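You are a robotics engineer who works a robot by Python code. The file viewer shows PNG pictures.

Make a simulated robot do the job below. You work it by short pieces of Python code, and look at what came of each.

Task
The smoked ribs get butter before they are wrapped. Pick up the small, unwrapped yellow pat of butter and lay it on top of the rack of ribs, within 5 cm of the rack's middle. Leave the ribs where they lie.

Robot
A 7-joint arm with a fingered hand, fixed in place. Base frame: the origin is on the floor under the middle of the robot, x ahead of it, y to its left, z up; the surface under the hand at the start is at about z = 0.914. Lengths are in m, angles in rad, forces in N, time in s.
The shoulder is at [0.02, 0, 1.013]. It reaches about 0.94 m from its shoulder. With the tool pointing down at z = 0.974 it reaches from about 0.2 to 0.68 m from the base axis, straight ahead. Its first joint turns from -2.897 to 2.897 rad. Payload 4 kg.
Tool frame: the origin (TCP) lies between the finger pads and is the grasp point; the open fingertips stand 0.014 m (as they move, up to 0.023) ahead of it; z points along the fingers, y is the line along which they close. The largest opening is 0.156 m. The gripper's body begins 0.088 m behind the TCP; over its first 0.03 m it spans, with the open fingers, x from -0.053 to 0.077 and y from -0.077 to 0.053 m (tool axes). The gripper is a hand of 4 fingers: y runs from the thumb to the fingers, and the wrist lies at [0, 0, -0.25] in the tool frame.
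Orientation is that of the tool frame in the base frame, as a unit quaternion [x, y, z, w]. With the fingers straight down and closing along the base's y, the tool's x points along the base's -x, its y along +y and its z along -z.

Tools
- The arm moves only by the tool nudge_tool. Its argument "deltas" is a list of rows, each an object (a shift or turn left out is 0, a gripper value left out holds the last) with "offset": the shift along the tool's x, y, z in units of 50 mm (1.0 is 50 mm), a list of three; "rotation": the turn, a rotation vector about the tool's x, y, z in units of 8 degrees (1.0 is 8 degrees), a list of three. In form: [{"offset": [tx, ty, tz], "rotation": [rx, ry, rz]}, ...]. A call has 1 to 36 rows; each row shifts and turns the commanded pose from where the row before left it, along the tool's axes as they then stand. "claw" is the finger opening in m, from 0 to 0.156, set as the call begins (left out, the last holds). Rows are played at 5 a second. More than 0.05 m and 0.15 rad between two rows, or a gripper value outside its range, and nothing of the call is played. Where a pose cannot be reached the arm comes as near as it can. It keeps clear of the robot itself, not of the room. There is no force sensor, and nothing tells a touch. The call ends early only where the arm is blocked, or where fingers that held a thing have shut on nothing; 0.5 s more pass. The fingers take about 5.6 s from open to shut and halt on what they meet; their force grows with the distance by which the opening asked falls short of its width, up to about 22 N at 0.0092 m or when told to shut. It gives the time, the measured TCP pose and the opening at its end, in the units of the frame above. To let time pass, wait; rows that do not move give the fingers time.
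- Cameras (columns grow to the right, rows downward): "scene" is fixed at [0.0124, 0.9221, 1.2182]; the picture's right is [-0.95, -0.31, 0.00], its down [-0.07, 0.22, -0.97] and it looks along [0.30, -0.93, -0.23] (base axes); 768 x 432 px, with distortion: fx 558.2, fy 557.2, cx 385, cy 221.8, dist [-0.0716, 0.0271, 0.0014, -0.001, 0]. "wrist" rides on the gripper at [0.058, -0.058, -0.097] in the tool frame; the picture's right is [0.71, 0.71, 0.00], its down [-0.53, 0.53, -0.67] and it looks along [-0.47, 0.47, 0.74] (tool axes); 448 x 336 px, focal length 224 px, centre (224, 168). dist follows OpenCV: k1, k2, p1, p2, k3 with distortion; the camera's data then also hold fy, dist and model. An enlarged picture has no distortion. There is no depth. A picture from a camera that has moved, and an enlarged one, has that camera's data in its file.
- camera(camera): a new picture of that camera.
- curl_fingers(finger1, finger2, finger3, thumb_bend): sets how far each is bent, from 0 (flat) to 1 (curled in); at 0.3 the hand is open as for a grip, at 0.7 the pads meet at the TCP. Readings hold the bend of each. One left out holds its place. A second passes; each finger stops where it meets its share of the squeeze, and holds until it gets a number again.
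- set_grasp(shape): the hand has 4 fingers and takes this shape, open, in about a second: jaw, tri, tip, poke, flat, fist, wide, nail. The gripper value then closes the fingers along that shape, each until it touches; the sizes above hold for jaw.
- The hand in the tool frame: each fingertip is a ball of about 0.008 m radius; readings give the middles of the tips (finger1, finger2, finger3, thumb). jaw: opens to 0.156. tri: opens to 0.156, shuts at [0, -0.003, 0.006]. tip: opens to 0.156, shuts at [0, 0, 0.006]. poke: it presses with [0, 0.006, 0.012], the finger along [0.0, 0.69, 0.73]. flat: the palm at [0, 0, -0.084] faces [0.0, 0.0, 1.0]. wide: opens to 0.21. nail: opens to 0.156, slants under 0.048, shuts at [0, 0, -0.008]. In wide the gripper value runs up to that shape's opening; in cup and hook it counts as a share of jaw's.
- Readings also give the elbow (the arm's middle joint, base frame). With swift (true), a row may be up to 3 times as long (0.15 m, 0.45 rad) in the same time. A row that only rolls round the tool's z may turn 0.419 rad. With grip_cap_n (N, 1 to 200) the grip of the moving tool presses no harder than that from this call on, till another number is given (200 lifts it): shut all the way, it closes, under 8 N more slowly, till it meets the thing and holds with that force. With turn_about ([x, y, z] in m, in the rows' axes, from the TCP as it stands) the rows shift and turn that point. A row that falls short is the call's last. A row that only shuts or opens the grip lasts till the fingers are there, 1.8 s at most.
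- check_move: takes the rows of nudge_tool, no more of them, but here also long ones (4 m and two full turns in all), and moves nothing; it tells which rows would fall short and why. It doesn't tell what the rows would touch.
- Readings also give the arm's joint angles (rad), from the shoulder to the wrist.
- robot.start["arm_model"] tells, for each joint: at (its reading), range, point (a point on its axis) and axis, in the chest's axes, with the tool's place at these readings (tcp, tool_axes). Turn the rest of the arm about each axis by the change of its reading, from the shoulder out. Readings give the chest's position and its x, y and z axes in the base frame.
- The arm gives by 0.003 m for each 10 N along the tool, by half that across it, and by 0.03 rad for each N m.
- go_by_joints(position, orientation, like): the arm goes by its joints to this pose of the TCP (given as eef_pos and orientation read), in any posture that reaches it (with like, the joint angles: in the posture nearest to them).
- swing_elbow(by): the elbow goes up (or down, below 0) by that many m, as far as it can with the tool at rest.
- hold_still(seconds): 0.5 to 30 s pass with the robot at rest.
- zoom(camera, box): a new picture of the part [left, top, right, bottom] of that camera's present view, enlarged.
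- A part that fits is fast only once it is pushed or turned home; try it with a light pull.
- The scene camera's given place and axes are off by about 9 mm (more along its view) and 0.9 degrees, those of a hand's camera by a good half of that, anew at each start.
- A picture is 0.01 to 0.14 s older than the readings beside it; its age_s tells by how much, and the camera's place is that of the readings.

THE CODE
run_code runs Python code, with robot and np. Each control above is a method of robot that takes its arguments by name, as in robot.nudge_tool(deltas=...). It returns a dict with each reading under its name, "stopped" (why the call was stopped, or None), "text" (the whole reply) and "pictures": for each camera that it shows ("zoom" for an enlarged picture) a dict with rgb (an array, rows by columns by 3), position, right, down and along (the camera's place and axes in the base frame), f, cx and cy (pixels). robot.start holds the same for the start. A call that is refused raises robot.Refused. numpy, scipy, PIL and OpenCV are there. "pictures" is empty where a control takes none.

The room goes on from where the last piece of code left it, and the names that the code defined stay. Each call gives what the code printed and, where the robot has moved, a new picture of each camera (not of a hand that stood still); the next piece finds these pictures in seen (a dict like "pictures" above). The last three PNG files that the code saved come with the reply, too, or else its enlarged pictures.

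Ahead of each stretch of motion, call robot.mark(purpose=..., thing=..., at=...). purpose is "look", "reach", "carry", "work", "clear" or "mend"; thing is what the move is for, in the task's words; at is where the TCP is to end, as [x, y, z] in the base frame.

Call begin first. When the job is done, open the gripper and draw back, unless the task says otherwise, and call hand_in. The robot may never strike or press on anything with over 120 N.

Request:
begin()

```text
The code runs in /workdir/runs/start0.
clock: 0.0
eef_pos: [0.2025, 0.415, 1.1677]
orientation: [0.0, 1.0, 0.0, 0.0]
grip_width: 0.1562
shape: jaw
bend: [0.3, 0.3, 0.3, 0.3]
fingertips: [[0.0868, -0.0003, 0.0055], [-0.0005, 0.086, 0.0063], [-0.0862, 0.0003, 0.0069], [0.0003, -0.0863, 0.0058]]
joint angles: [-0.37, 0.318, 1.063, 1.225, 2.861, -1.751, 2.929]
elbow: [0.119, 0.0714, 1.315]
chest position: [0.0012, -0.0001, 1.0124]
chest axes: [[1.0, 0.0004, 0.0], [-0.0004, 1.0, 0.0], [0.0, 0.0, 1.0]]
at 0 s; pictures: scene, wrist
```

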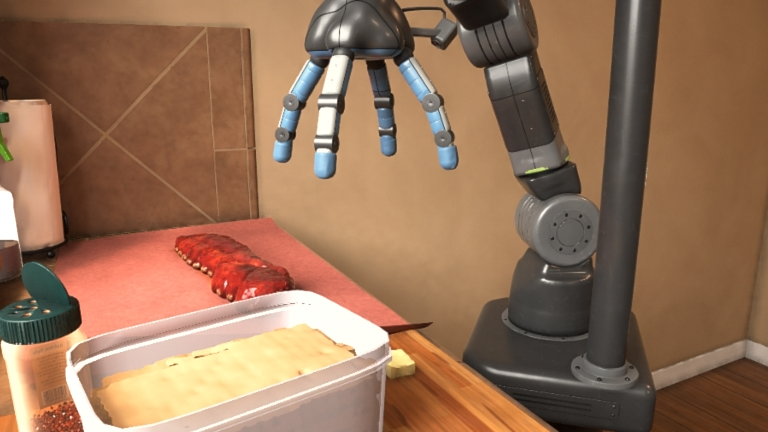

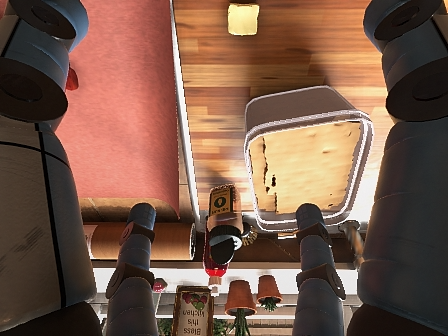

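```python
print(robot.start.keys())
for k,v in robot.start['pictures'].items():
    print(k,{a:b for a,b in v.items() if a!='rgb'})
print(robot.start['arm_model'])
z1=robot.zoom(camera='scene',box=[360,325,460,400])
z2=robot.zoom(camera='scene',box=[150,210,330,330])
z3=robot.zoom(camera='wrist',box=[204,0,284,60])
for z in (z1,z2,z3):
    print({a:b for a,b in z['pictures']['zoom'].items() if a!='rgb'}, z['pictures']['zoom']['rgb'].shape)
```

```text
dict_keys(['stopped', 'text', 'clock', 'eef_pos', 'orientation', 'grip_width', 'shape', 'bend', 'fingertips', 'joint angles', 'elbow', 'chest position', 'chest axes', 'pictures', 'arm_model'])
scene {'position': array([0.0124, 0.9221, 1.2182]), 'right': array([-0.9511, -0.309 ,  0.    ]), 'down': array([-0.0716,  0.2203, -0.9728]), 'along': array([ 0.3006, -0.9252, -0.2316]), 'f': 558.2, 'cx': 385.0, 'cy': 221.8, 'fy': 557.2, 'dist': array([-0.0716,  0.0271,  0.0014, -0.001 ,  0.    ]), 'model': 'radial', 'age_s': 0.121}
wrist {'position': array([0.1453, 0.3572, 1.2624]), 'right': array([-7.084e-01,  7.058e-01, -5.000e-04]), 'down': array([0.525 , 0.5275, 0.6679]), 'along': array([ 0.4716,  0.473 , -0.7443]), 'f': 224.1, 'cx': 224.0, 'cy': 168.0, 'age_s': 0.044}
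{'at': [-0.37088, 0.31835, 1.06203, 1.22452, 2.8599, -1.75057, 2.92954], 'range': [[-2.86234, 2.86234], [-1.46608, 2.05949], [-2.56563, 2.56563], [0.03491, 2.56563], [-2.86234, 2.86234], [-2.00713, 0.95993], [-3.00197, 3.00197]], 'point': [[0.02, 0.0, -0.1647], [0.02, 0.0, 0.0], [0.0485, 0.0111, 0.0928], [0.1193, 0.0735, 0.3036], [0.1522, 0.1772, 0.3597], [0.2034, 0.4155, 0.404], [0.2034, 0.4155, 0.334]], 'axis': [[0.0, 0.0, -1.0], [-0.3624, 0.932, 0.0], [0.2917, 0.1134, 0.9498], [-0.9496, 0.1533, 0.2733], [0.2068, 0.9619, 0.1789], [0.9777, -0.2102, 0.0001], [0.0001, 0.0, -1.0]], 'slides': [False, False, False, False, False, False, False], 'tcp': [0.2034, 0.4155, 0.1537], 'tool_axes': [[-1.0, -0.0004, -0.0001], [-0.0004, 1.0, 0.0], [0.0001, 0.0, -1.0]]}
{'position': array([0.0124, 0.9221, 1.2182]), 'right': array([-0.9511, -0.309 ,  0.    ]), 'down': array([-0.0716,  0.2203, -0.9728]), 'along': array([ 0.3006, -0.9252, -0.2316]), 'f': 3188.4, 'cx': 239.4, 'cy': -591.8, 'age_s': 0.121} (435, 768, 3)
{'position': array([0.0124, 0.9221, 1.2182]), 'right': array([-0.9511, -0.309 ,  0.    ]), 'down': array([-0.0716,  0.2203, -0.9728]), 'along': array([ 0.3006, -0.9252, -0.2316]), 'f': 1995.8, 'cx': 907.7, 'cy': 43.2, 'age_s': 0.121} (435, 768, 3)
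{'position': array([0.1453, 0.3572, 1.2624]), 'right': array([-7.084e-01,  7.058e-01, -5.000e-04]), 'down': array([0.525 , 0.5275, 0.6679]), 'along': array([ 0.4716,  0.473 , -0.7443]), 'f': 1254.9, 'cx': 112.0, 'cy': 940.8, 'age_s': 0.044} (336, 448, 3)
at 0 s; pictures: 002_zoom.png, 003_zoom.png, 004_zoom.png
```

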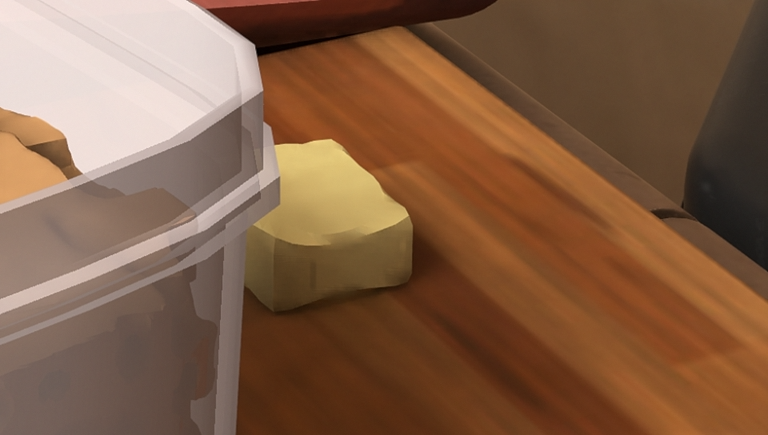

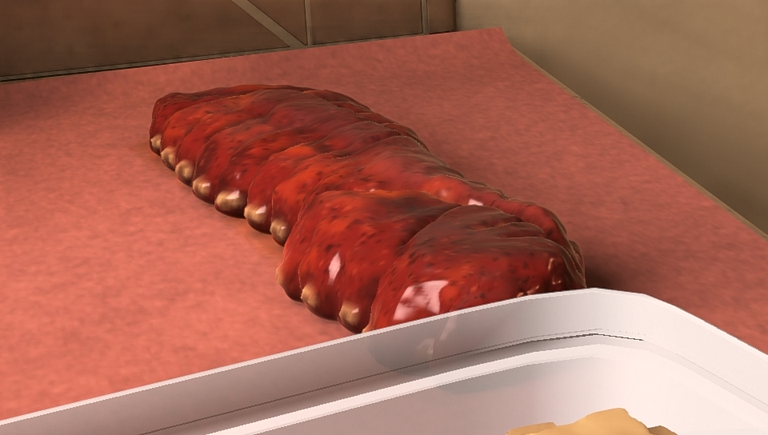

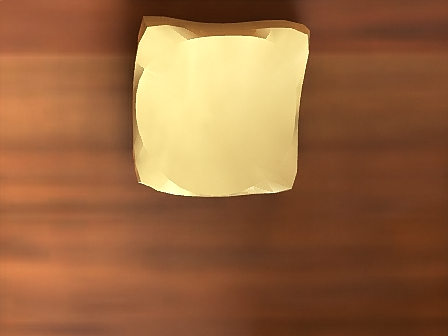

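```python
import cv2
from PIL import Image
def ray(p,u,v):
    if 'dist' in p:
        K=np.array([[p['f'],0,p['cx']],[0,p['fy'],p['cy']],[0,0,1]])
        x,y=cv2.undistortPoints(np.array([[[u,v]]],float),K,np.array(p['dist']))[0,0]
    else:
        x=(u-p['cx'])/p['f'];y=(v-p['cy'])/p['f']
    d=np.array(p['along'])+x*np.array(p['right'])+y*np.array(p['down'])
    return np.array(p['position']),d/np.linalg.norm(d)
def onz(p,u,v,z):
    o,d=ray(p,u,v);return o+d*(z-o[2])/d[2]
def tri(rs):
    A=np.zeros((3,3));b=np.zeros(3)
    for o,d in rs:
        M=np.eye(3)-np.outer(d,d);A+=M;b+=M@o
    x=np.linalg.solve(A,b)
    return x,[round(float(np.linalg.norm(np.cross(x-o,d))),4) for o,d in rs]
def proj(p,X):
    d=np.array(X)-p['position'];x=d@p['right']/(d@p['along']);y=d@p['down']/(d@p['along'])
    if 'dist' in p:
        K=np.array([[p['f'],0,p['cx']],[0,p['fy'],p['cy']],[0,0,1]])
        return cv2.projectPoints(np.array([[x,y,1.]]),np.zeros(3),np.zeros(3),K,np.array(p['dist']))[0][0,0]
    return np.array([p['cx']+p['f']*x,p['cy']+p['f']*y])
np.set_printoptions(precision=4,suppress=True)
Z1,Z2,Z3=[z['pictures']['zoom'] for z in (z1,z2,z3)]
S0=robot.start['pictures']['scene'];W0=robot.start['pictures']['wrist']
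print('scene bottom corners',onz(Z1,274,311,.914),onz(Z1,411,280,.914))
for zt in (.928,.932):
    print('scene top',[onz(Z1,*c,zt) for c in [(274,238),(411,214),(333,140)]])
    print('wrist top',[onz(Z3,*c,zt) for c in [(146,27),(309,33),(293,189),(137,181)]])
print('wrist bottom',[onz(Z3,*c,.914) for c in [(143,16),(308,25)]])
print(tri([ray(Z1,306,190),ray(Z3,220,108)]))
print('ribs')
for c in [(153,150),(185,183),(228,215),(280,245),(283,290),(350,332),(587,285)]:
    print(c,onz(Z2,*c,.918))
for c in [(160,98),(250,86),(330,92),(410,130),(470,180),(550,212),(350,160),(480,240)]:
    print(c,onz(Z2,*c,.95))
print('wrist ribs tip',onz(W0,75,80,.93))
print('table edge',[onz(S0,*c,.914) for c in [(420,333),(552,430),(272,219)]])
print('tub',[onz(W0,*c,1.02) for c in [(246,130),(368,112),(350,220),(258,230)]])
Image.fromarray(W0['rgb']).resize((1344,1008),Image.LANCZOS).save('w0.png')
Image.fromarray(S0['rgb']).resize((1536,864),Image.LANCZOS).save('s0.png')
```

```text
scene bottom corners [0.1744 0.4024 0.914 ] [0.1529 0.3831 0.914 ]
scene top [array([0.175 , 0.4006, 0.928 ]), array([0.153 , 0.3835, 0.928 ]), array([0.1759, 0.3583, 0.928 ])]
wrist top [array([0.1644, 0.3865, 0.928 ]), array([0.14  , 0.4123, 0.928 ]), array([0.1613, 0.4328, 0.928 ]), array([0.1859, 0.406 , 0.928 ])]
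scene top [array([0.1728, 0.4078, 0.932 ]), array([0.1511, 0.3909, 0.932 ]), array([0.1736, 0.3661, 0.932 ])]
wrist top [array([0.1641, 0.3862, 0.932 ]), array([0.1401, 0.4116, 0.932 ]), array([0.1611, 0.4319, 0.932 ]), array([0.1855, 0.4054, 0.932 ])]
wrist bottom [array([0.1642, 0.3859, 0.914 ]), array([0.139 , 0.4133, 0.914 ])]
(array([0.1643, 0.4073, 0.9425]), [0.0023, 0.0023])
ribs
(153, 150) [0.7071 0.0791 0.918 ]
(185, 183) [0.6534 0.123  0.918 ]
(228, 215) [0.6011 0.1596 0.918 ]
(280, 245) [0.5514 0.189  0.918 ]
(283, 290) [0.5153 0.2386 0.918 ]
(350, 332) [0.4607 0.2715 0.918 ]
(587, 285) [0.3945 0.1929 0.918 ]
(160, 98) [0.6924 0.088  0.95  ]
(250, 86) [0.6631 0.0524 0.95  ]
(330, 92) [0.6154 0.0501 0.95  ]
(410, 130) [0.5359 0.101  0.95  ]
(470, 180) [0.4658 0.1647 0.95  ]
(550, 212) [0.4097 0.1948 0.95  ]
(350, 160) [0.535  0.1543 0.95  ]
(480, 240) [0.4197 0.2365 0.95  ]
wrist ribs tip [0.3886 0.29   0.93  ]
table edge [array([0.174 , 0.2793, 0.914 ]), array([0.0045, 0.448 , 0.914 ]), array([ 0.6754, -0.2371,  0.914 ])]
tub [array([0.2338, 0.4852, 1.02  ]), array([0.1148, 0.5685, 1.02  ]), array([0.2255, 0.7651, 1.02  ]), array([0.3659, 0.6717, 1.02  ])]
at 0 s; pictures: w0.png, s0.png
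```

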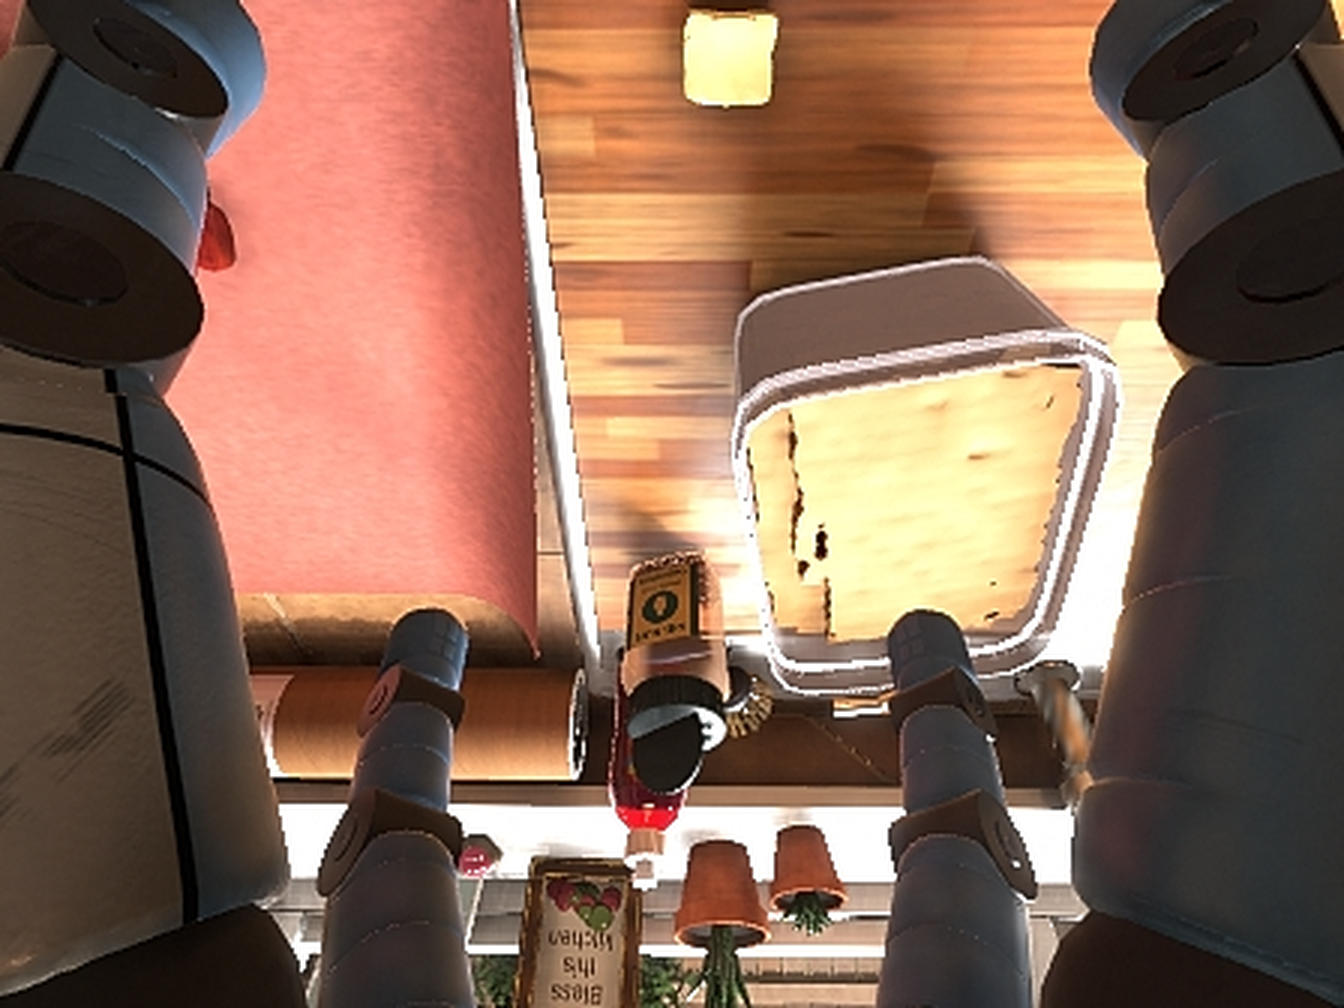

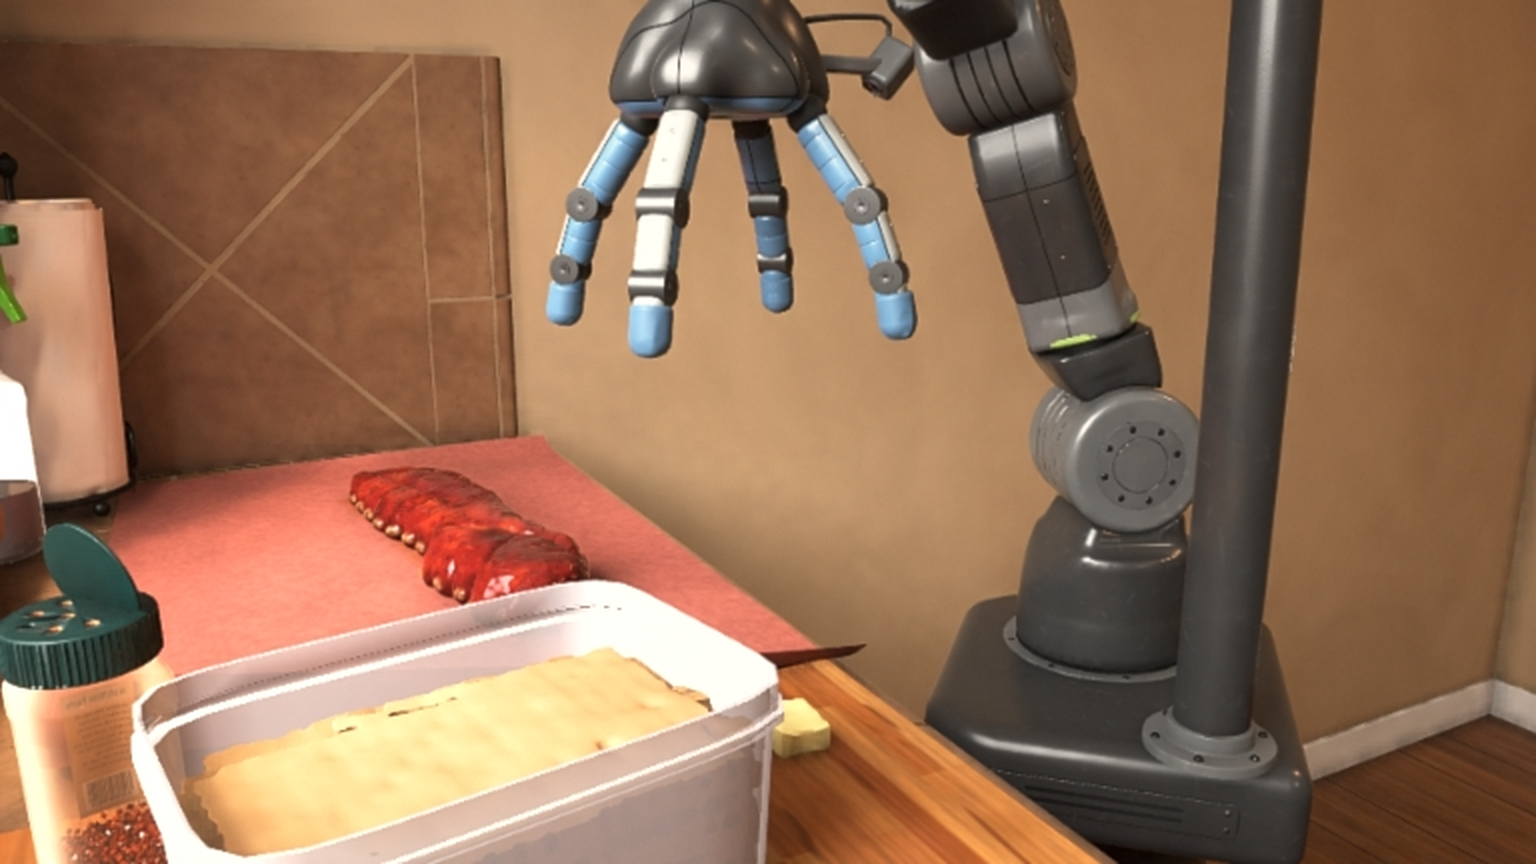

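```python
z4=robot.zoom(camera='scene',box=[265,95,470,195]);Z4=z4['pictures']['zoom']
from scipy.spatial.transform import Rotation as R
def tips(r):
    return np.array(r['eef_pos'])+R.from_quat(r['orientation']).apply(np.array(r['fingertips']))
T0=tips(robot.start);print(T0)
print([proj(Z4,t) for t in T0], Z4['f'])
z5=robot.zoom(camera='wrist',box=[40,40,130,110]);Z5=z5['pictures']['zoom']
z6=robot.zoom(camera='wrist',box=[230,70,390,190]);Z6=z6['pictures']['zoom']
```

```text
[[0.1157 0.4147 1.1622]
 [0.203  0.501  1.1614]
 [0.2887 0.4153 1.1608]
 [0.2022 0.3287 1.1619]]
[array([686.2798, 243.8862]), array([218.3392, 274.637 ]), array([ 59.0588, 227.8258]), array([458.9375, 205.1688])] 2077.8
at 0 s; pictures: 005_zoom.png, 006_zoom.png, 007_zoom.png
```

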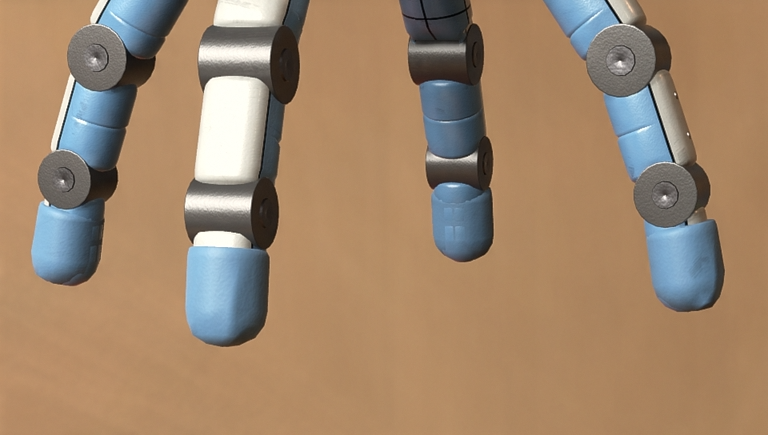

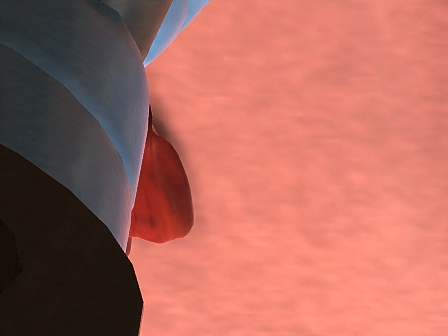

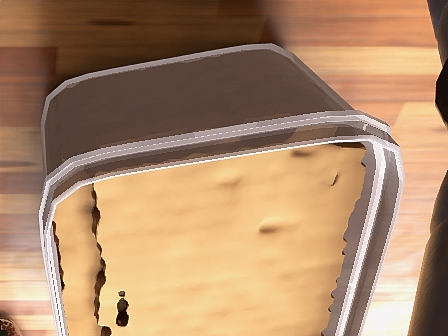

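```python
from scipy.optimize import least_squares
def adj(p,e):
    q=dict(p);B=np.array([p['right'],p['down'],p['along']]).T
    B2=B@R.from_rotvec(e[3:6]).as_matrix()
    q['position']=p['position']+B@e[:3];q['right'],q['down'],q['along']=B2.T
    return q
obs=[(690,279),(226,308),(65,256),(463,235)]
def res(x):
    es,ew,h=x[:6],x[6:12],x[12]
    r=list(es/np.array([.005,.005,.008,.01,.01,.01]))+list(ew/np.array([.003,.003,.004,.006,.006,.006]))
    for t,o in zip(T0,obs): r+=list((proj(adj(Z4,es),t)-o)/5)
    w=adj(Z3,ew);s=adj(Z1,es)
    for cw,cs,cb in [((293,189),(274,238),(274,311)),((309,33),(411,214),(411,280)),((146,27),(333,140),None)]:
        X=onz(w,*cw,.914+h);r+=list((proj(s,X)-cs)/6)
        if cb: r+=list((proj(s,X-[0,0,h])-cb)/6)
    return r
f=least_squares(res,np.r_[np.zeros(12),.014]);es,ew,h=f.x[:6],f.x[6:12],f.x[12];print(f.x,f.cost)
C=np.array([onz(adj(Z3,ew),*c,.914+h) for c in [(146,27),(309,33),(293,189),(137,181)]]);print(C,C.mean(0))
for i in range(4):
    d=C[(i+1)%4]-C[i];print(np.linalg.norm(d),np.degrees(np.arctan2(d[1],d[0])))
s=adj(Z2,es)
for c in [(153,150),(185,183),(228,215),(280,245),(283,290),(350,332),(400,370),(460,392),(587,285)]:
    print(c,onz(s,*c,.918))
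for c in [(160,98),(250,86),(330,92),(410,130),(470,180),(550,212),(350,160),(480,240)]:
    print(c,onz(s,*c,.945))
print('tub corner',tri([ray(adj(S0,es),305,291),ray(adj(W0,ew),246,136)]),tri([ray(adj(S0,es),388,338),ray(adj(W0,ew),365,112)]))
```

```text
[-0.0002 -0.0078 -0.0277 -0.0072  0.0004 -0.0015 -0.0118 -0.004  -0.002
  0.0053 -0.0137 -0.0085  0.0169] 35.17102393978136
[[0.172  0.3698 0.9309]
 [0.1481 0.3952 0.9309]
 [0.1691 0.4153 0.9309]
 [0.1934 0.3889 0.9309]] [0.1706 0.3923 0.9309]
0.03489903033192692 133.32270103275488
0.02914505823871302 43.709396837800284
0.03582923134460335 -47.43695617030635
0.028678667112202356 -138.13658918409257
(153, 150) [0.7119 0.0886 0.918 ]
(185, 183) [0.6582 0.1321 0.918 ]
(228, 215) [0.6056 0.1683 0.918 ]
(280, 245) [0.5555 0.1975 0.918 ]
(283, 290) [0.5192 0.2472 0.918 ]
(350, 332) [0.4639 0.2801 0.918 ]
(400, 370) [0.4226 0.3083 0.918 ]
(460, 392) [0.3891 0.3197 0.918 ]
(587, 285) [0.3956 0.2    0.918 ]
(160, 98) [0.7112 0.0801 0.945 ]
(250, 86) [0.6804 0.0435 0.945 ]
(330, 92) [0.6311 0.0405 0.945 ]
(410, 130) [0.5497 0.0916 0.945 ]
(470, 180) [0.4777 0.1561 0.945 ]
(550, 212) [0.4197 0.1865 0.945 ]
(350, 160) [0.5494 0.1462 0.945 ]
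(480, 240) [0.4305 0.2295 0.945 ]
tub corner (array([0.2428, 0.47  , 1.0307]), [0.0008, 0.0008]) (array([0.1297, 0.5413, 1.0287]), [0.0035, 0.0035])
at 0 s; pictures: none, as the robot has not moved
```

```python
def res(x):
    es,ew,h,zb=x[:6],x[6:12],x[12],x[13]
    r=list(es/np.array([.005,.005,.008,.01,.01,.01]))+list(ew/np.array([.003,.003,.004,.006,.006,.006]))
    for t,o in zip(T0,obs): r+=list((proj(adj(Z4,es),t)-o)/5)
    w=adj(Z3,ew);s=adj(Z1,es)
    for cw,cs,cb in [((293,189),(274,238),(274,311)),((309,33),(411,214),(411,280)),((146,27),(333,140),None)]:
        X=onz(w,*cw,zb+h);r+=list((proj(s,X)-cs)/6)
        if cb: r+=list((proj(s,X-[0,0,h])-cb)/6)
    return r
f=least_squares(res,np.r_[np.zeros(12),.014,.92]);es,ew,h,zb=f.x[:6],f.x[6:12],f.x[12],f.x[13];print(f.x,f.cost)
print(np.sqrt(np.diag(np.linalg.inv(f.jac.T@f.jac))))
C=np.array([onz(adj(Z3,ew),*c,zb+h) for c in [(146,27),(309,33),(293,189),(137,181)]]);print(C,C.mean(0))
for i in range(4):
    d=C[(i+1)%4]-C[i];print(np.linalg.norm(d),np.degrees(np.arctan2(d[1],d[0])))
z7=robot.zoom(camera='scene',box=[370,300,590,432]);Z7=z7['pictures']['zoom']
z8=robot.zoom(camera='wrist',box=[110,150,340,320]);Z8=z8['pictures']['zoom']
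print([proj(Z8,t) for t in T0])
```

```text
[-0.0008 -0.0038 -0.0027  0.0077  0.0003 -0.0082 -0.0016  0.002   0.003
 -0.0033 -0.0025 -0.0001  0.0134  0.9381] 2.614851879943642
[0.0031 0.0031 0.0046 0.0057 0.0057 0.0066 0.0028 0.0026 0.0034 0.0055
 0.0058 0.0059 0.0011 0.0029]
[[0.1678 0.386  0.9516]
 [0.1453 0.4099 0.9516]
 [0.1651 0.4289 0.9516]
 [0.1879 0.4041 0.9516]] [0.1665 0.4072 0.9516]
0.032829678700078156 133.31747650901858
0.02745400935307863 43.843147028653924
0.03372963813485368 -47.51374769698661
0.02697123727401924 -138.0518511700819
[array([ 528.2979, -221.6271]), array([377.5104, 136.605 ]), array([ 67.3527, 134.8431]), array([ -76.835 , -221.3884])]
at 0 s; pictures: 008_zoom.png, 009_zoom.png
```

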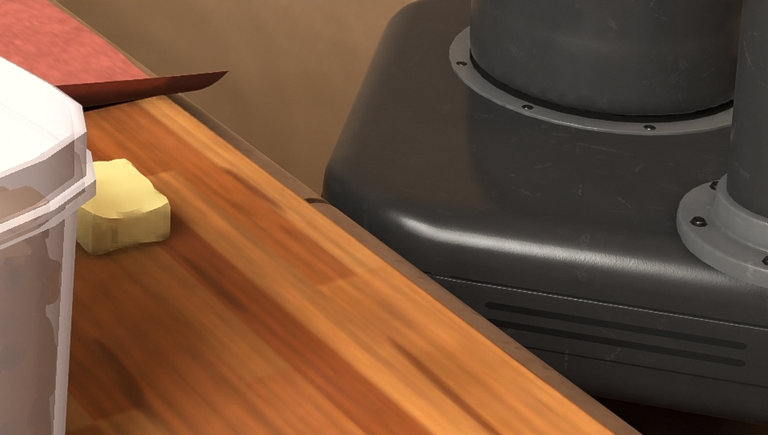

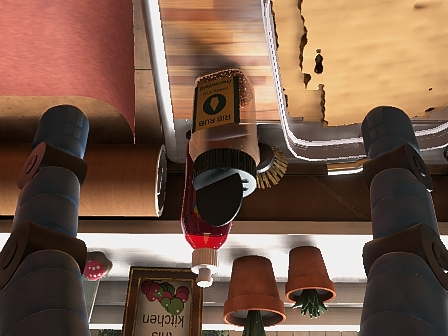

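```python
R0=R.from_quat([0,1,0,0])
def ori(yaw): return R.from_euler('z',yaw,degrees=True)*R0
def mkrows(p0,r0,ps,rs):
    rows=[];p=np.array(p0);r=r0
    for q,s in zip(ps,rs):
        rows.append({'offset':[float(a) for a in r.inv().apply(q-p)/.05],'rotation':[float(a) for a in (r.inv()*s).as_rotvec()/np.radians(8)]})
        p=q;r=s
    return rows
def ease(n):
    t=np.arange(1,n+1)/n;return t*t*(3-2*t)
def line(p0,y0,p1,y1,n):
    p0=np.array(p0);p1=np.array(p1);s=ease(n)
    return mkrows(p0,ori(y0),[p0+(p1-p0)*a for a in s],[ori(y0+(y1-y0)*a) for a in s])
P0=np.array(robot.start['eef_pos']);P1=np.array([.1665,.407,1.015])
rows=line(P0,0,P1,43,15)
ck=robot.check_move(deltas=rows);print(ck['text'])
print({k:v for k,v in ck.items() if k not in('text','pictures')})
```

```text
every row is in reach
fingertips at the last pose, as now bent (base frame): [[0.105, 0.349, 1.008], [0.109, 0.47, 1.008], [0.23, 0.466, 1.008], [0.226, 0.344, 1.008]]
{'stopped': None, 'every row is in reach': '', 'fingertips at the last pose, as now bent (base frame)': [[0.105, 0.349, 1.008], [0.109, 0.47, 1.008], [0.23, 0.466, 1.008], [0.226, 0.344, 1.008]]}
at 0 s; pictures: scene, wrist
```

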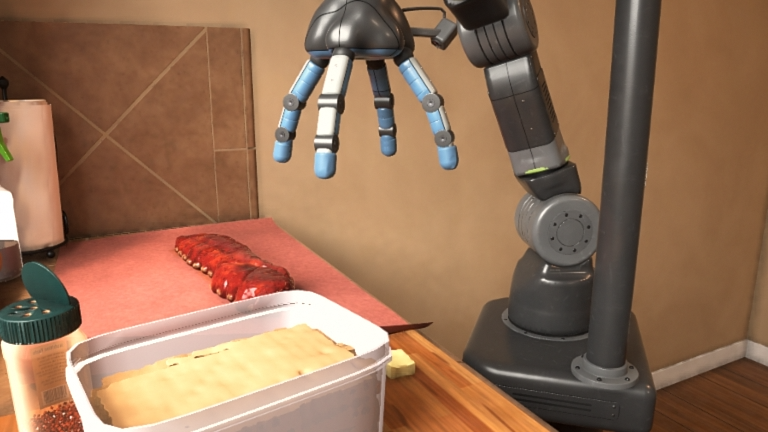

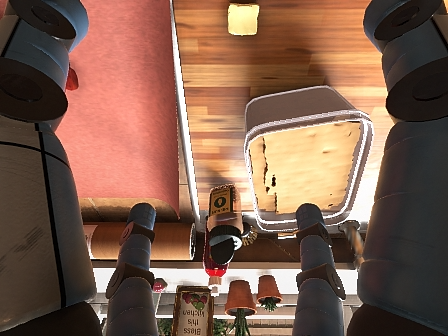

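```python
robot.mark(purpose='reach',thing='pat of butter',at=[.1665,.407,.957])
r1=robot.nudge_tool(deltas=rows,claw=0.062)
print(r1['text'])
T1=tips(r1);print(T1)
W1=r1['pictures']['wrist'] if 'wrist' in r1['pictures'] else robot.camera(camera='wrist')['pictures']['wrist']
c=proj(W1,C.mean(0));print(c)
Za=robot.zoom(camera='wrist',box=[int(c[0]-60),int(c[1]-45),int(c[0]+60),int(c[1]+45)])['pictures']['zoom']
Zb=robot.zoom(camera='scene',box=[300,270,500,390])['pictures']['zoom']
print([proj(adj(Za,ew),x) for x in C]);print([proj(adj(Zb,es),x) for x in T1])
```

```text
clock: 3.5
eef_pos: [0.1683, 0.4071, 1.0127]
orientation: [-0.368, 0.93, 0.002, 0.002]
grip_width: 0.0628
shape: jaw
bend: [0.54, 0.54, 0.54, 0.54]
fingertips: [[0.0395, 0.0004, 0.006], [0.0003, 0.0392, 0.0053], [-0.0388, 0.0003, 0.006], [0.0005, -0.039, 0.0058]]
joint angles: [-0.026, 0.494, 1.52, 1.754, 2.637, -1.379, 2.457]
elbow: [0.177, 0.0363, 1.2995]
joints allow a turn about the tool's z of: [0.698, -5.934]
chest position: [0.0012, -0.0001, 1.0124]
chest axes: [[1.0, 0.0, 0.0], [0.0, 1.0, 0.0], [0.0, 0.0, 1.0]]
[[0.1392 0.3804 1.0065]
 [0.1413 0.4355 1.0075]
 [0.1964 0.4339 1.0069]
 [0.1946 0.3783 1.0068]]
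[226.1956 107.7463]
[array([225.674,  46.977]), array([339.5107, 162.6807]), array([243.4959, 245.6644]), array([128.0276, 142.1934])]
[array([486.9353, 118.8275]), array([431.3093, 185.0242]), array([242.1495, 158.956 ]), array([311.5114,  93.5435])]
at 4 s; pictures: scene, wrist, 014_zoom.png, 015_zoom.png
```

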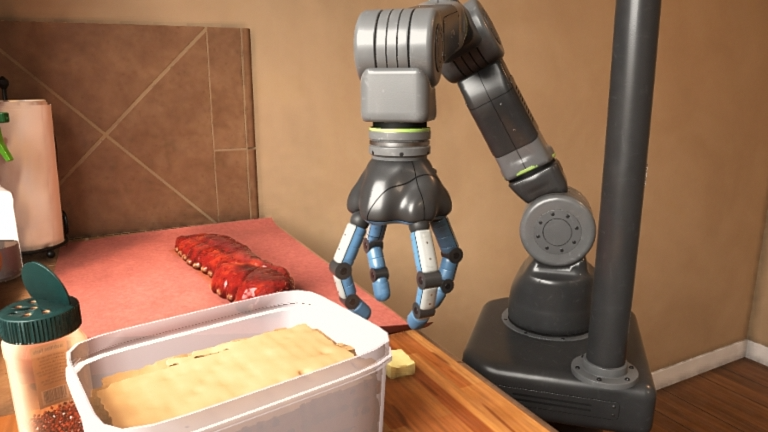

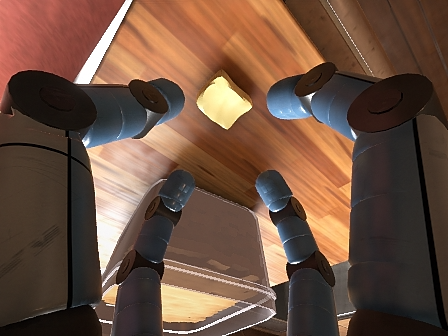

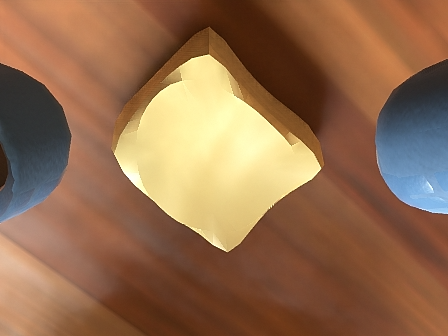

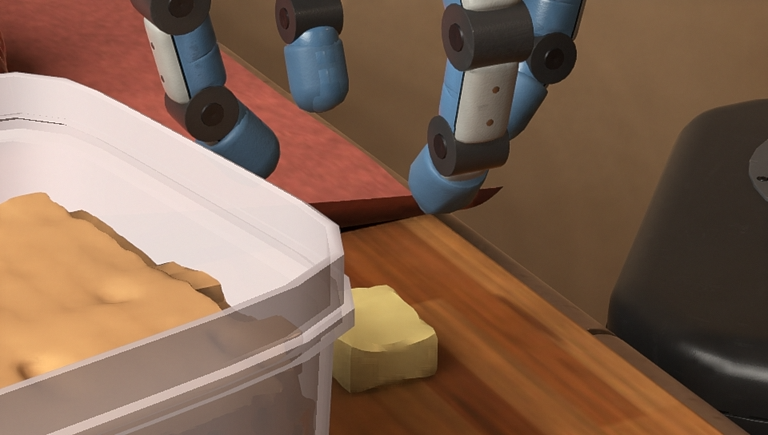

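```python
Zc=robot.zoom(camera='wrist',box=[124,65,324,215])['pictures']['zoom']
print([proj(Zc,x) for x in T1])
cw0=[(146,27),(309,33),(293,189),(137,181)];cw1=[(208,55),(322,165),(228,252),(113,150)]
def res(x):
    es,ew,h,zb=x[:6],x[6:12],x[12],x[13];XY=x[14:].reshape(4,2)
    r=list(es/np.array([.005,.005,.008,.01,.01,.01]))+list(ew/np.array([.003,.003,.004,.006,.006,.006]))
    for t,o in zip(T0,obs): r+=list((proj(adj(Z4,es),t)-o)/5)
    for t,o in zip(T1[1:],[(440,182),(250,152),(319,85)]): r+=list((proj(adj(Zb,es),t)-o)/6)
    s=adj(Z1,es)
    for i,(cs,cb) in enumerate([((333,140),None),((411,214),(411,280)),((274,238),(274,311)),(None,None)]):
        X=np.r_[XY[i],zb+h]
        r+=list((proj(adj(Z3,ew),X)-cw0[i])/5)+list((proj(adj(Za,ew),X)-cw1[i])/6)
        if cs: r+=list((proj(s,X)-cs)/6)
        if cb: r+=list((proj(s,X-[0,0,h])-cb)/6)
    return r
f=least_squares(res,np.r_[np.zeros(12),.014,.93,C[:,:2].ravel()]);es,ew,h,zb=f.x[:6],f.x[6:12],f.x[12],f.x[13];print(f.x,f.cost)
print(np.sqrt(np.diag(np.linalg.inv(f.jac.T@f.jac))))
XY=f.x[14:].reshape(4,2);print(XY.mean(0))
print([proj(adj(Zc,ew),x) for x in T1])
print([tri([ray(Z3,*a),ray(Za,*b)]) for a,b in zip(cw0,cw1)])
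```

```text
[array([348.2217,  97.5902]), array([317.3759, 269.5915]), array([132.3069, 268.5278]), array([101.5222,  97.3288])]
[-0.0006 -0.0043 -0.0049  0.0054 -0.0014 -0.0005  0.0007  0.0035  0.0054
 -0.0059 -0.0017 -0.0009  0.0135  0.9382  0.1684  0.3902  0.1462  0.4138
  0.1661  0.4327  0.1885  0.4082] 5.366009002768091
[0.0031 0.003  0.0031 0.0054 0.0055 0.0047 0.0014 0.0022 0.0028 0.005
 0.0055 0.0053 0.0011 0.0016 0.0011 0.0015 0.0012 0.0017 0.0011 0.0017
 0.0012 0.0016]
[0.1673 0.4112]
[array([352.2799,  71.5716]), array([319.1287, 256.095 ]), array([127.2271, 254.8517]), array([92.7326, 71.143 ])]
[(array([0.1662, 0.3854, 0.9457]), [0.0029, 0.0029]), (array([0.1428, 0.4108, 0.9418]), [0.0027, 0.0027]), (array([0.1634, 0.4286, 0.948 ]), [0.003, 0.003]), (array([0.1862, 0.4025, 0.9505]), [0.0029, 0.0029])]
at 4 s; pictures: 017_zoom.png
```

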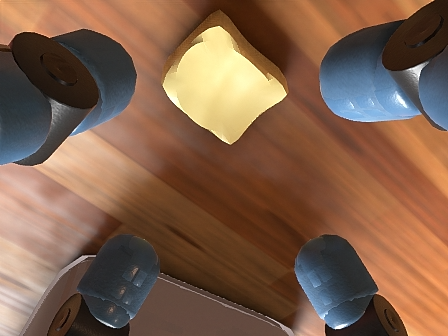

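```python
Pc=np.array([.168,.4073,1.013]);PG=np.array([.1675,.4102,.9535])
robot.mark(purpose='reach',thing='pat of butter',at=PG.tolist())
r2=robot.nudge_tool(deltas=line(Pc,43,PG,43,8),claw=0.048)
print(r2['text']);T2=tips(r2);print(T2)
Zd=robot.zoom(camera='wrist',box=[144,80,304,200])['pictures']['zoom']
Ze=robot.zoom(camera='scene',box=[350,325,470,400])['pictures']['zoom']
print([proj(adj(Zd,ew),np.r_[x,zb+h]) for x in XY])
```

```text
clock: 5.5
eef_pos: [0.1664, 0.4101, 0.9545]
orientation: [-0.368, 0.93, 0.002, 0.002]
grip_width: 0.0489
shape: jaw
bend: [0.58, 0.58, 0.58, 0.57]
fingertips: [[0.0309, -0.0003, 0.0075], [0.0001, 0.0319, 0.006], [-0.0325, 0.0002, 0.0063], [0.0002, -0.0322, 0.0066]]
joint angles: [-0.099, 0.538, 1.415, 1.854, 2.578, -1.244, 2.503]
elbow: [0.188, 0.0532, 1.2894]
joints allow a turn about the tool's z of: [0.698, -5.934]
chest position: [0.0012, -0.0001, 1.0124]
chest axes: [[1.0, 0.0, 0.0], [0.0, 1.0, 0.0], [0.0, 0.0, 1.0]]
[[0.1441 0.3888 0.9468]
 [0.1445 0.4333 0.9486]
 [0.19   0.4325 0.9484]
 [0.1883 0.3865 0.9478]]
[array([207.761, 108.669]), array([324.2393, 209.6731]), array([227.5483, 278.1106]), array([110.1434, 192.8488])]
at 5 s; pictures: scene, wrist, 019_zoom.png, 020_zoom.png
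```

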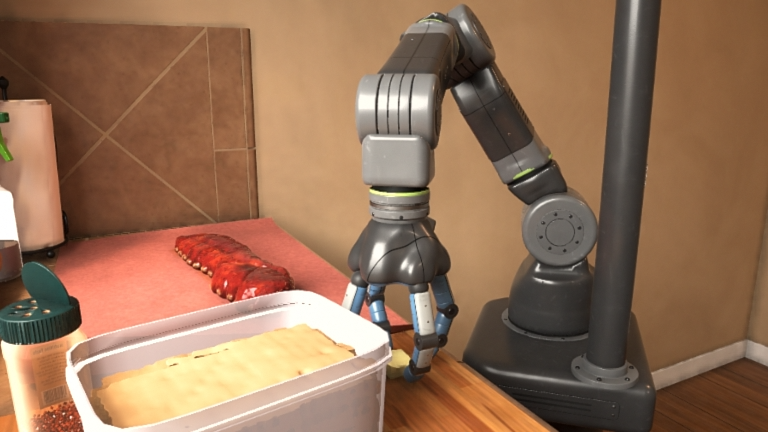

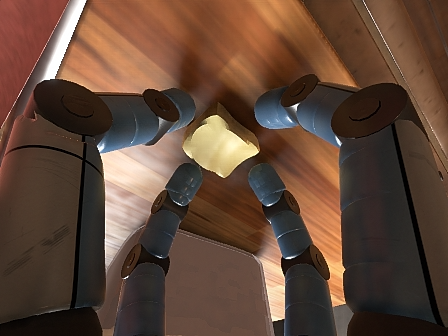

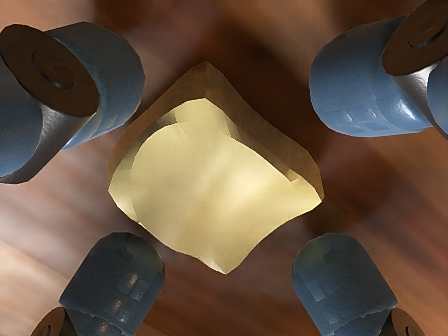

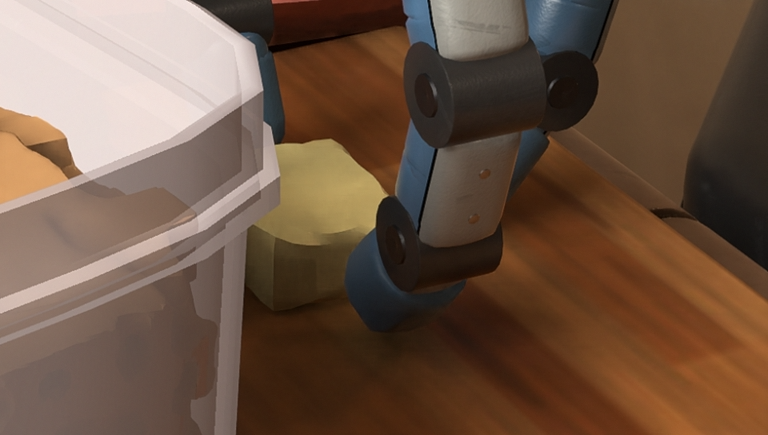

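```python
r3=robot.nudge_tool(deltas=[{}],claw=0.0,grip_cap_n=4)
print(r3['text'])
Zd=robot.zoom(camera='wrist',box=[144,80,304,200])['pictures']['zoom']
Ze=robot.zoom(camera='scene',box=[350,325,470,400])['pictures']['zoom']
s=adj(Z2,es)
for zz in (.916,.938):
  print(zz)
  for c in [(153,150),(185,183),(228,215),(280,245),(283,290),(350,332),(400,370),(460,392),(587,285)]:
    print(c,onz(s,*c,zz))
  for c in [(160,98),(250,86),(330,92),(410,130),(470,180),(550,212)]:
    print(c,onz(s,*c,zz+.025))
print(tri([ray(adj(Z5,ew),190,235),ray(s,450,385)]))
```

```text
clock: 7.5
eef_pos: [0.1659, 0.4119, 0.9559]
orientation: [-0.368, 0.93, 0.002, 0.001]
grip_width: 0.0224
shape: jaw
bend: [0.65, 0.63, 0.63, 0.63]
fingertips: [[0.0172, 0.0001, 0.0071], [0.0003, 0.0203, 0.0068], [-0.0199, -0.0002, 0.0064], [-0.0001, -0.022, 0.0055]]
joint angles: [-0.098, 0.536, 1.417, 1.852, 2.58, -1.246, 2.501]
elbow: [0.1879, 0.0521, 1.2903]
joints allow a turn about the tool's z of: [0.698, -5.934]
chest position: [0.0012, -0.0001, 1.0124]
chest axes: [[1.0, 0.0, 0.0], [0.0, 1.0, 0.0], [0.0, 0.0, 1.0]]
0.916
(153, 150) [0.7384 0.0458 0.916 ]
(185, 183) [0.6816 0.0924 0.916 ]
(228, 215) [0.6264 0.1312 0.916 ]
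(280, 245) [0.5743 0.1624 0.916 ]
(283, 290) [0.536  0.2146 0.916 ]
(350, 332) [0.4788 0.2494 0.916 ]
(400, 370) [0.4363 0.279  0.916 ]
(460, 392) [0.402  0.2911 0.916 ]
(587, 285) [0.4106 0.1669 0.916 ]
(160, 98) [0.7446 0.0288 0.941 ]
(250, 86) [ 0.7135 -0.0099  0.941 ]
(330, 92) [ 0.662  -0.0123  0.941 ]
(410, 130) [0.5757 0.0436 0.941 ]
(470, 180) [0.4995 0.1133 0.941 ]
(550, 212) [0.4389 0.1462 0.941 ]
0.938
(153, 150) [0.6864 0.1088 0.938 ]
(185, 183) [0.6337 0.1521 0.938 ]
(228, 215) [0.5825 0.188  0.938 ]
(280, 245) [0.534 0.217 0.938]
(283, 290) [0.4985 0.2655 0.938 ]
(350, 332) [0.4454 0.2978 0.938 ]
(400, 370) [0.4059 0.3253 0.938 ]
(460, 392) [0.3741 0.3365 0.938 ]
(587, 285) [0.3821 0.2212 0.938 ]
(160, 98) [0.6875 0.0987 0.963 ]
(250, 86) [0.6588 0.0629 0.963 ]
(330, 92) [0.6114 0.0607 0.963 ]
(410, 130) [0.5318 0.1124 0.963 ]
(470, 180) [0.4615 0.1766 0.963 ]
(550, 212) [0.4057 0.2069 0.963 ]
(array([0.4026, 0.3031, 0.926 ]), [0.004, 0.004])
at 7 s; pictures: scene, wrist, 023_zoom.png, 024_zoom.png
```

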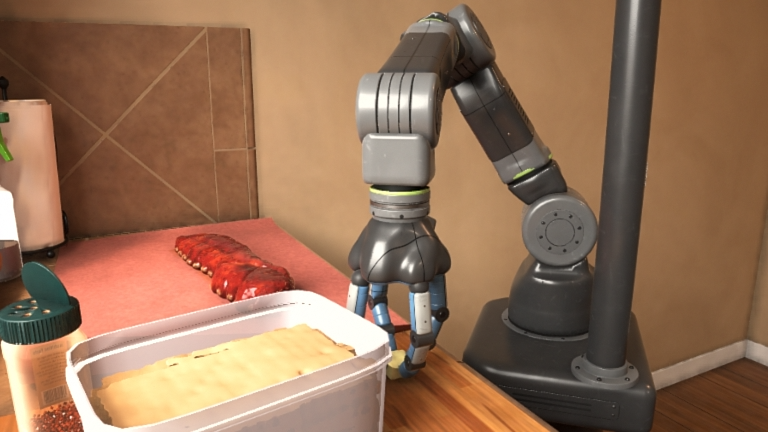

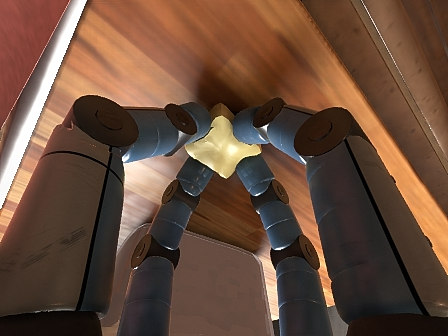

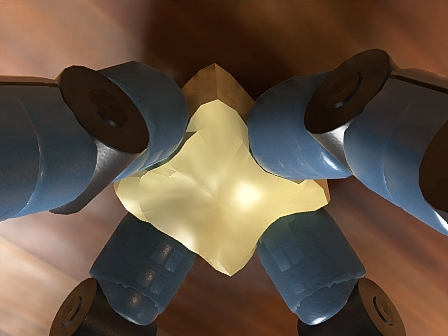

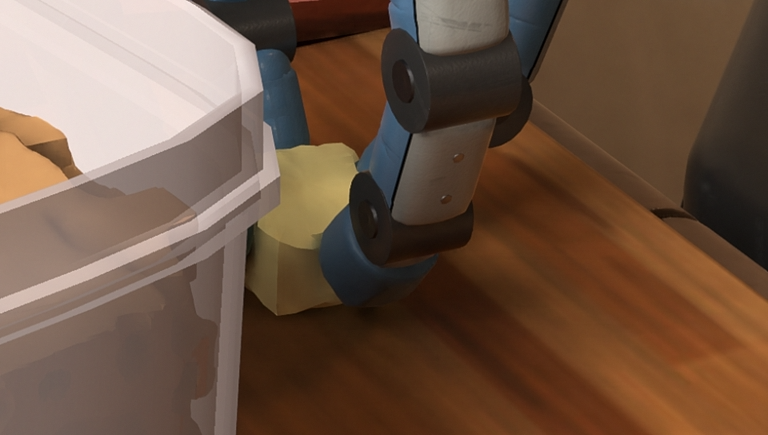

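```python
PL=PG+[0,0,.04];PH=np.array([.55,.125,1.10])
robot.mark(purpose='carry',thing='pat of butter',at=[.55,.125,.97])
r4=robot.nudge_tool(deltas=line(PG,43,PL,43,6),claw=0.022)
print(r4['text'])
Zd=robot.zoom(camera='wrist',box=[144,80,304,200])['pictures']['zoom']
Ze=robot.zoom(camera='scene',box=[340,300,460,375])['pictures']['zoom']
```

```text
clock: 9.2
eef_pos: [0.1693, 0.4107, 0.9941]
orientation: [-0.368, 0.93, 0.002, 0.002]
grip_width: 0.0215
shape: jaw
bend: [0.64, 0.64, 0.64, 0.65]
fingertips: [[0.0181, 0.0005, 0.0073], [0.0003, 0.0203, 0.0068], [-0.0199, -0.0006, 0.0062], [0.0002, -0.0188, 0.0072]]
joint angles: [-0.056, 0.499, 1.473, 1.784, 2.627, -1.332, 2.463]
elbow: [0.1755, 0.0481, 1.2975]
joints allow a turn about the tool's z of: [0.698, -5.934]
chest position: [0.0012, -0.0001, 1.0124]
chest axes: [[1.0, 0.0, 0.0], [0.0, 1.0, 0.0], [0.0, 0.0, 1.0]]
at 9 s; pictures: scene, wrist, 027_zoom.png, 028_zoom.png
```

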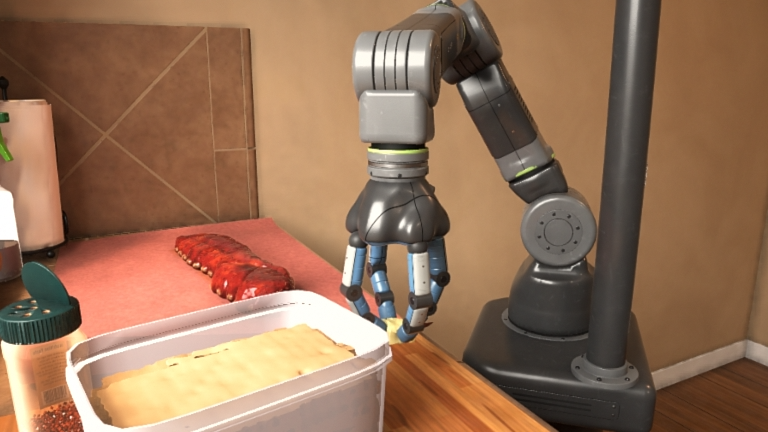

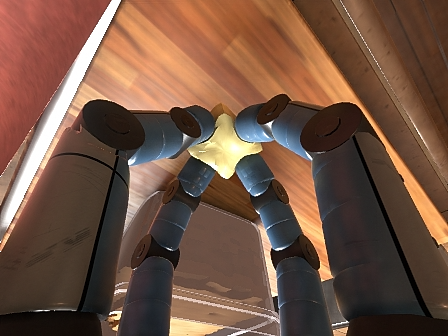

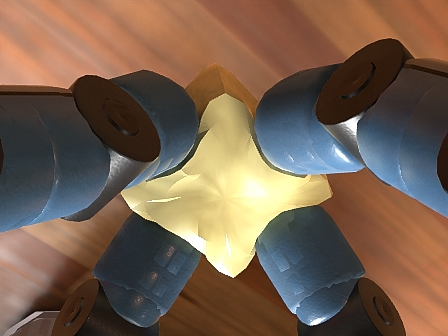

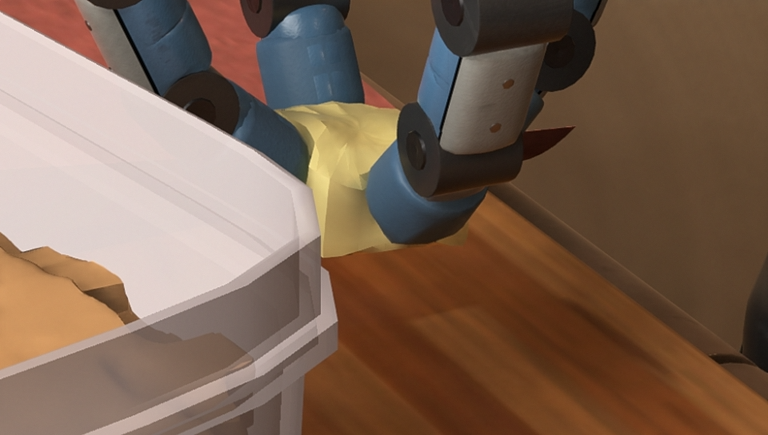

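```python
def bez(ps,y0,y1,n):
    ps=[np.array(p) for p in ps];t=np.linspace(0,1,400)[:,None]
    B=(1-t)**3*ps[0]+3*(1-t)**2*t*ps[1]+3*(1-t)*t*t*ps[2]+t**3*ps[3]
    L=np.r_[0,np.cumsum(np.linalg.norm(np.diff(B,axis=0),axis=1))];L/=L[-1];s=ease(n)
    Q=np.array([np.interp(s,L,B[:,k]) for k in range(3)]).T
    return mkrows(ps[0],ori(y0),Q,[ori(y0+(y1-y0)*a) for a in s])
rows=bez([PL,PL+[.01,-.02,.09],[.36,.28,1.11],PH],43,10,20)
ck=robot.check_move(deltas=rows);print(ck['text'])
if 'every row is in reach' in ck['text']:
    r5=robot.nudge_tool(deltas=rows);print(r5['text'])
    W5=robot.camera(camera='wrist')['pictures']['wrist']
    Image.fromarray(W5['rgb']).resize((1344,1008),Image.LANCZOS).save('w5.png')
```

```text
every row is in reach
fingertips at the last pose, as now bent (base frame): [[0.531, 0.122, 1.094], [0.546, 0.145, 1.094], [0.569, 0.129, 1.095], [0.553, 0.107, 1.094]]
clock: 13.6
eef_pos: [0.5513, 0.1254, 1.102]
orientation: [-0.088, 0.996, 0.001, 0.0]
grip_width: 0.0221
shape: jaw
bend: [0.64, 0.65, 0.64, 0.64]
fingertips: [[0.0181, 0.0005, 0.0073], [0.0004, 0.019, 0.0052], [-0.0187, 0.0002, 0.0061], [0.0002, -0.019, 0.0061]]
joint angles: [0.389, 0.785, 1.342, 1.009, 2.353, -1.813, 2.019]
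elbow: [0.2514, -0.0557, 1.2388]
joints allow a turn about the tool's z of: [1.047, -5.061]
chest position: [0.0012, -0.0001, 1.0124]
chest axes: [[1.0, 0.0, 0.0], [0.0, 1.0, 0.0], [0.0, 0.0, 1.0]]
at 14 s; pictures: scene, wrist, w5.png
```

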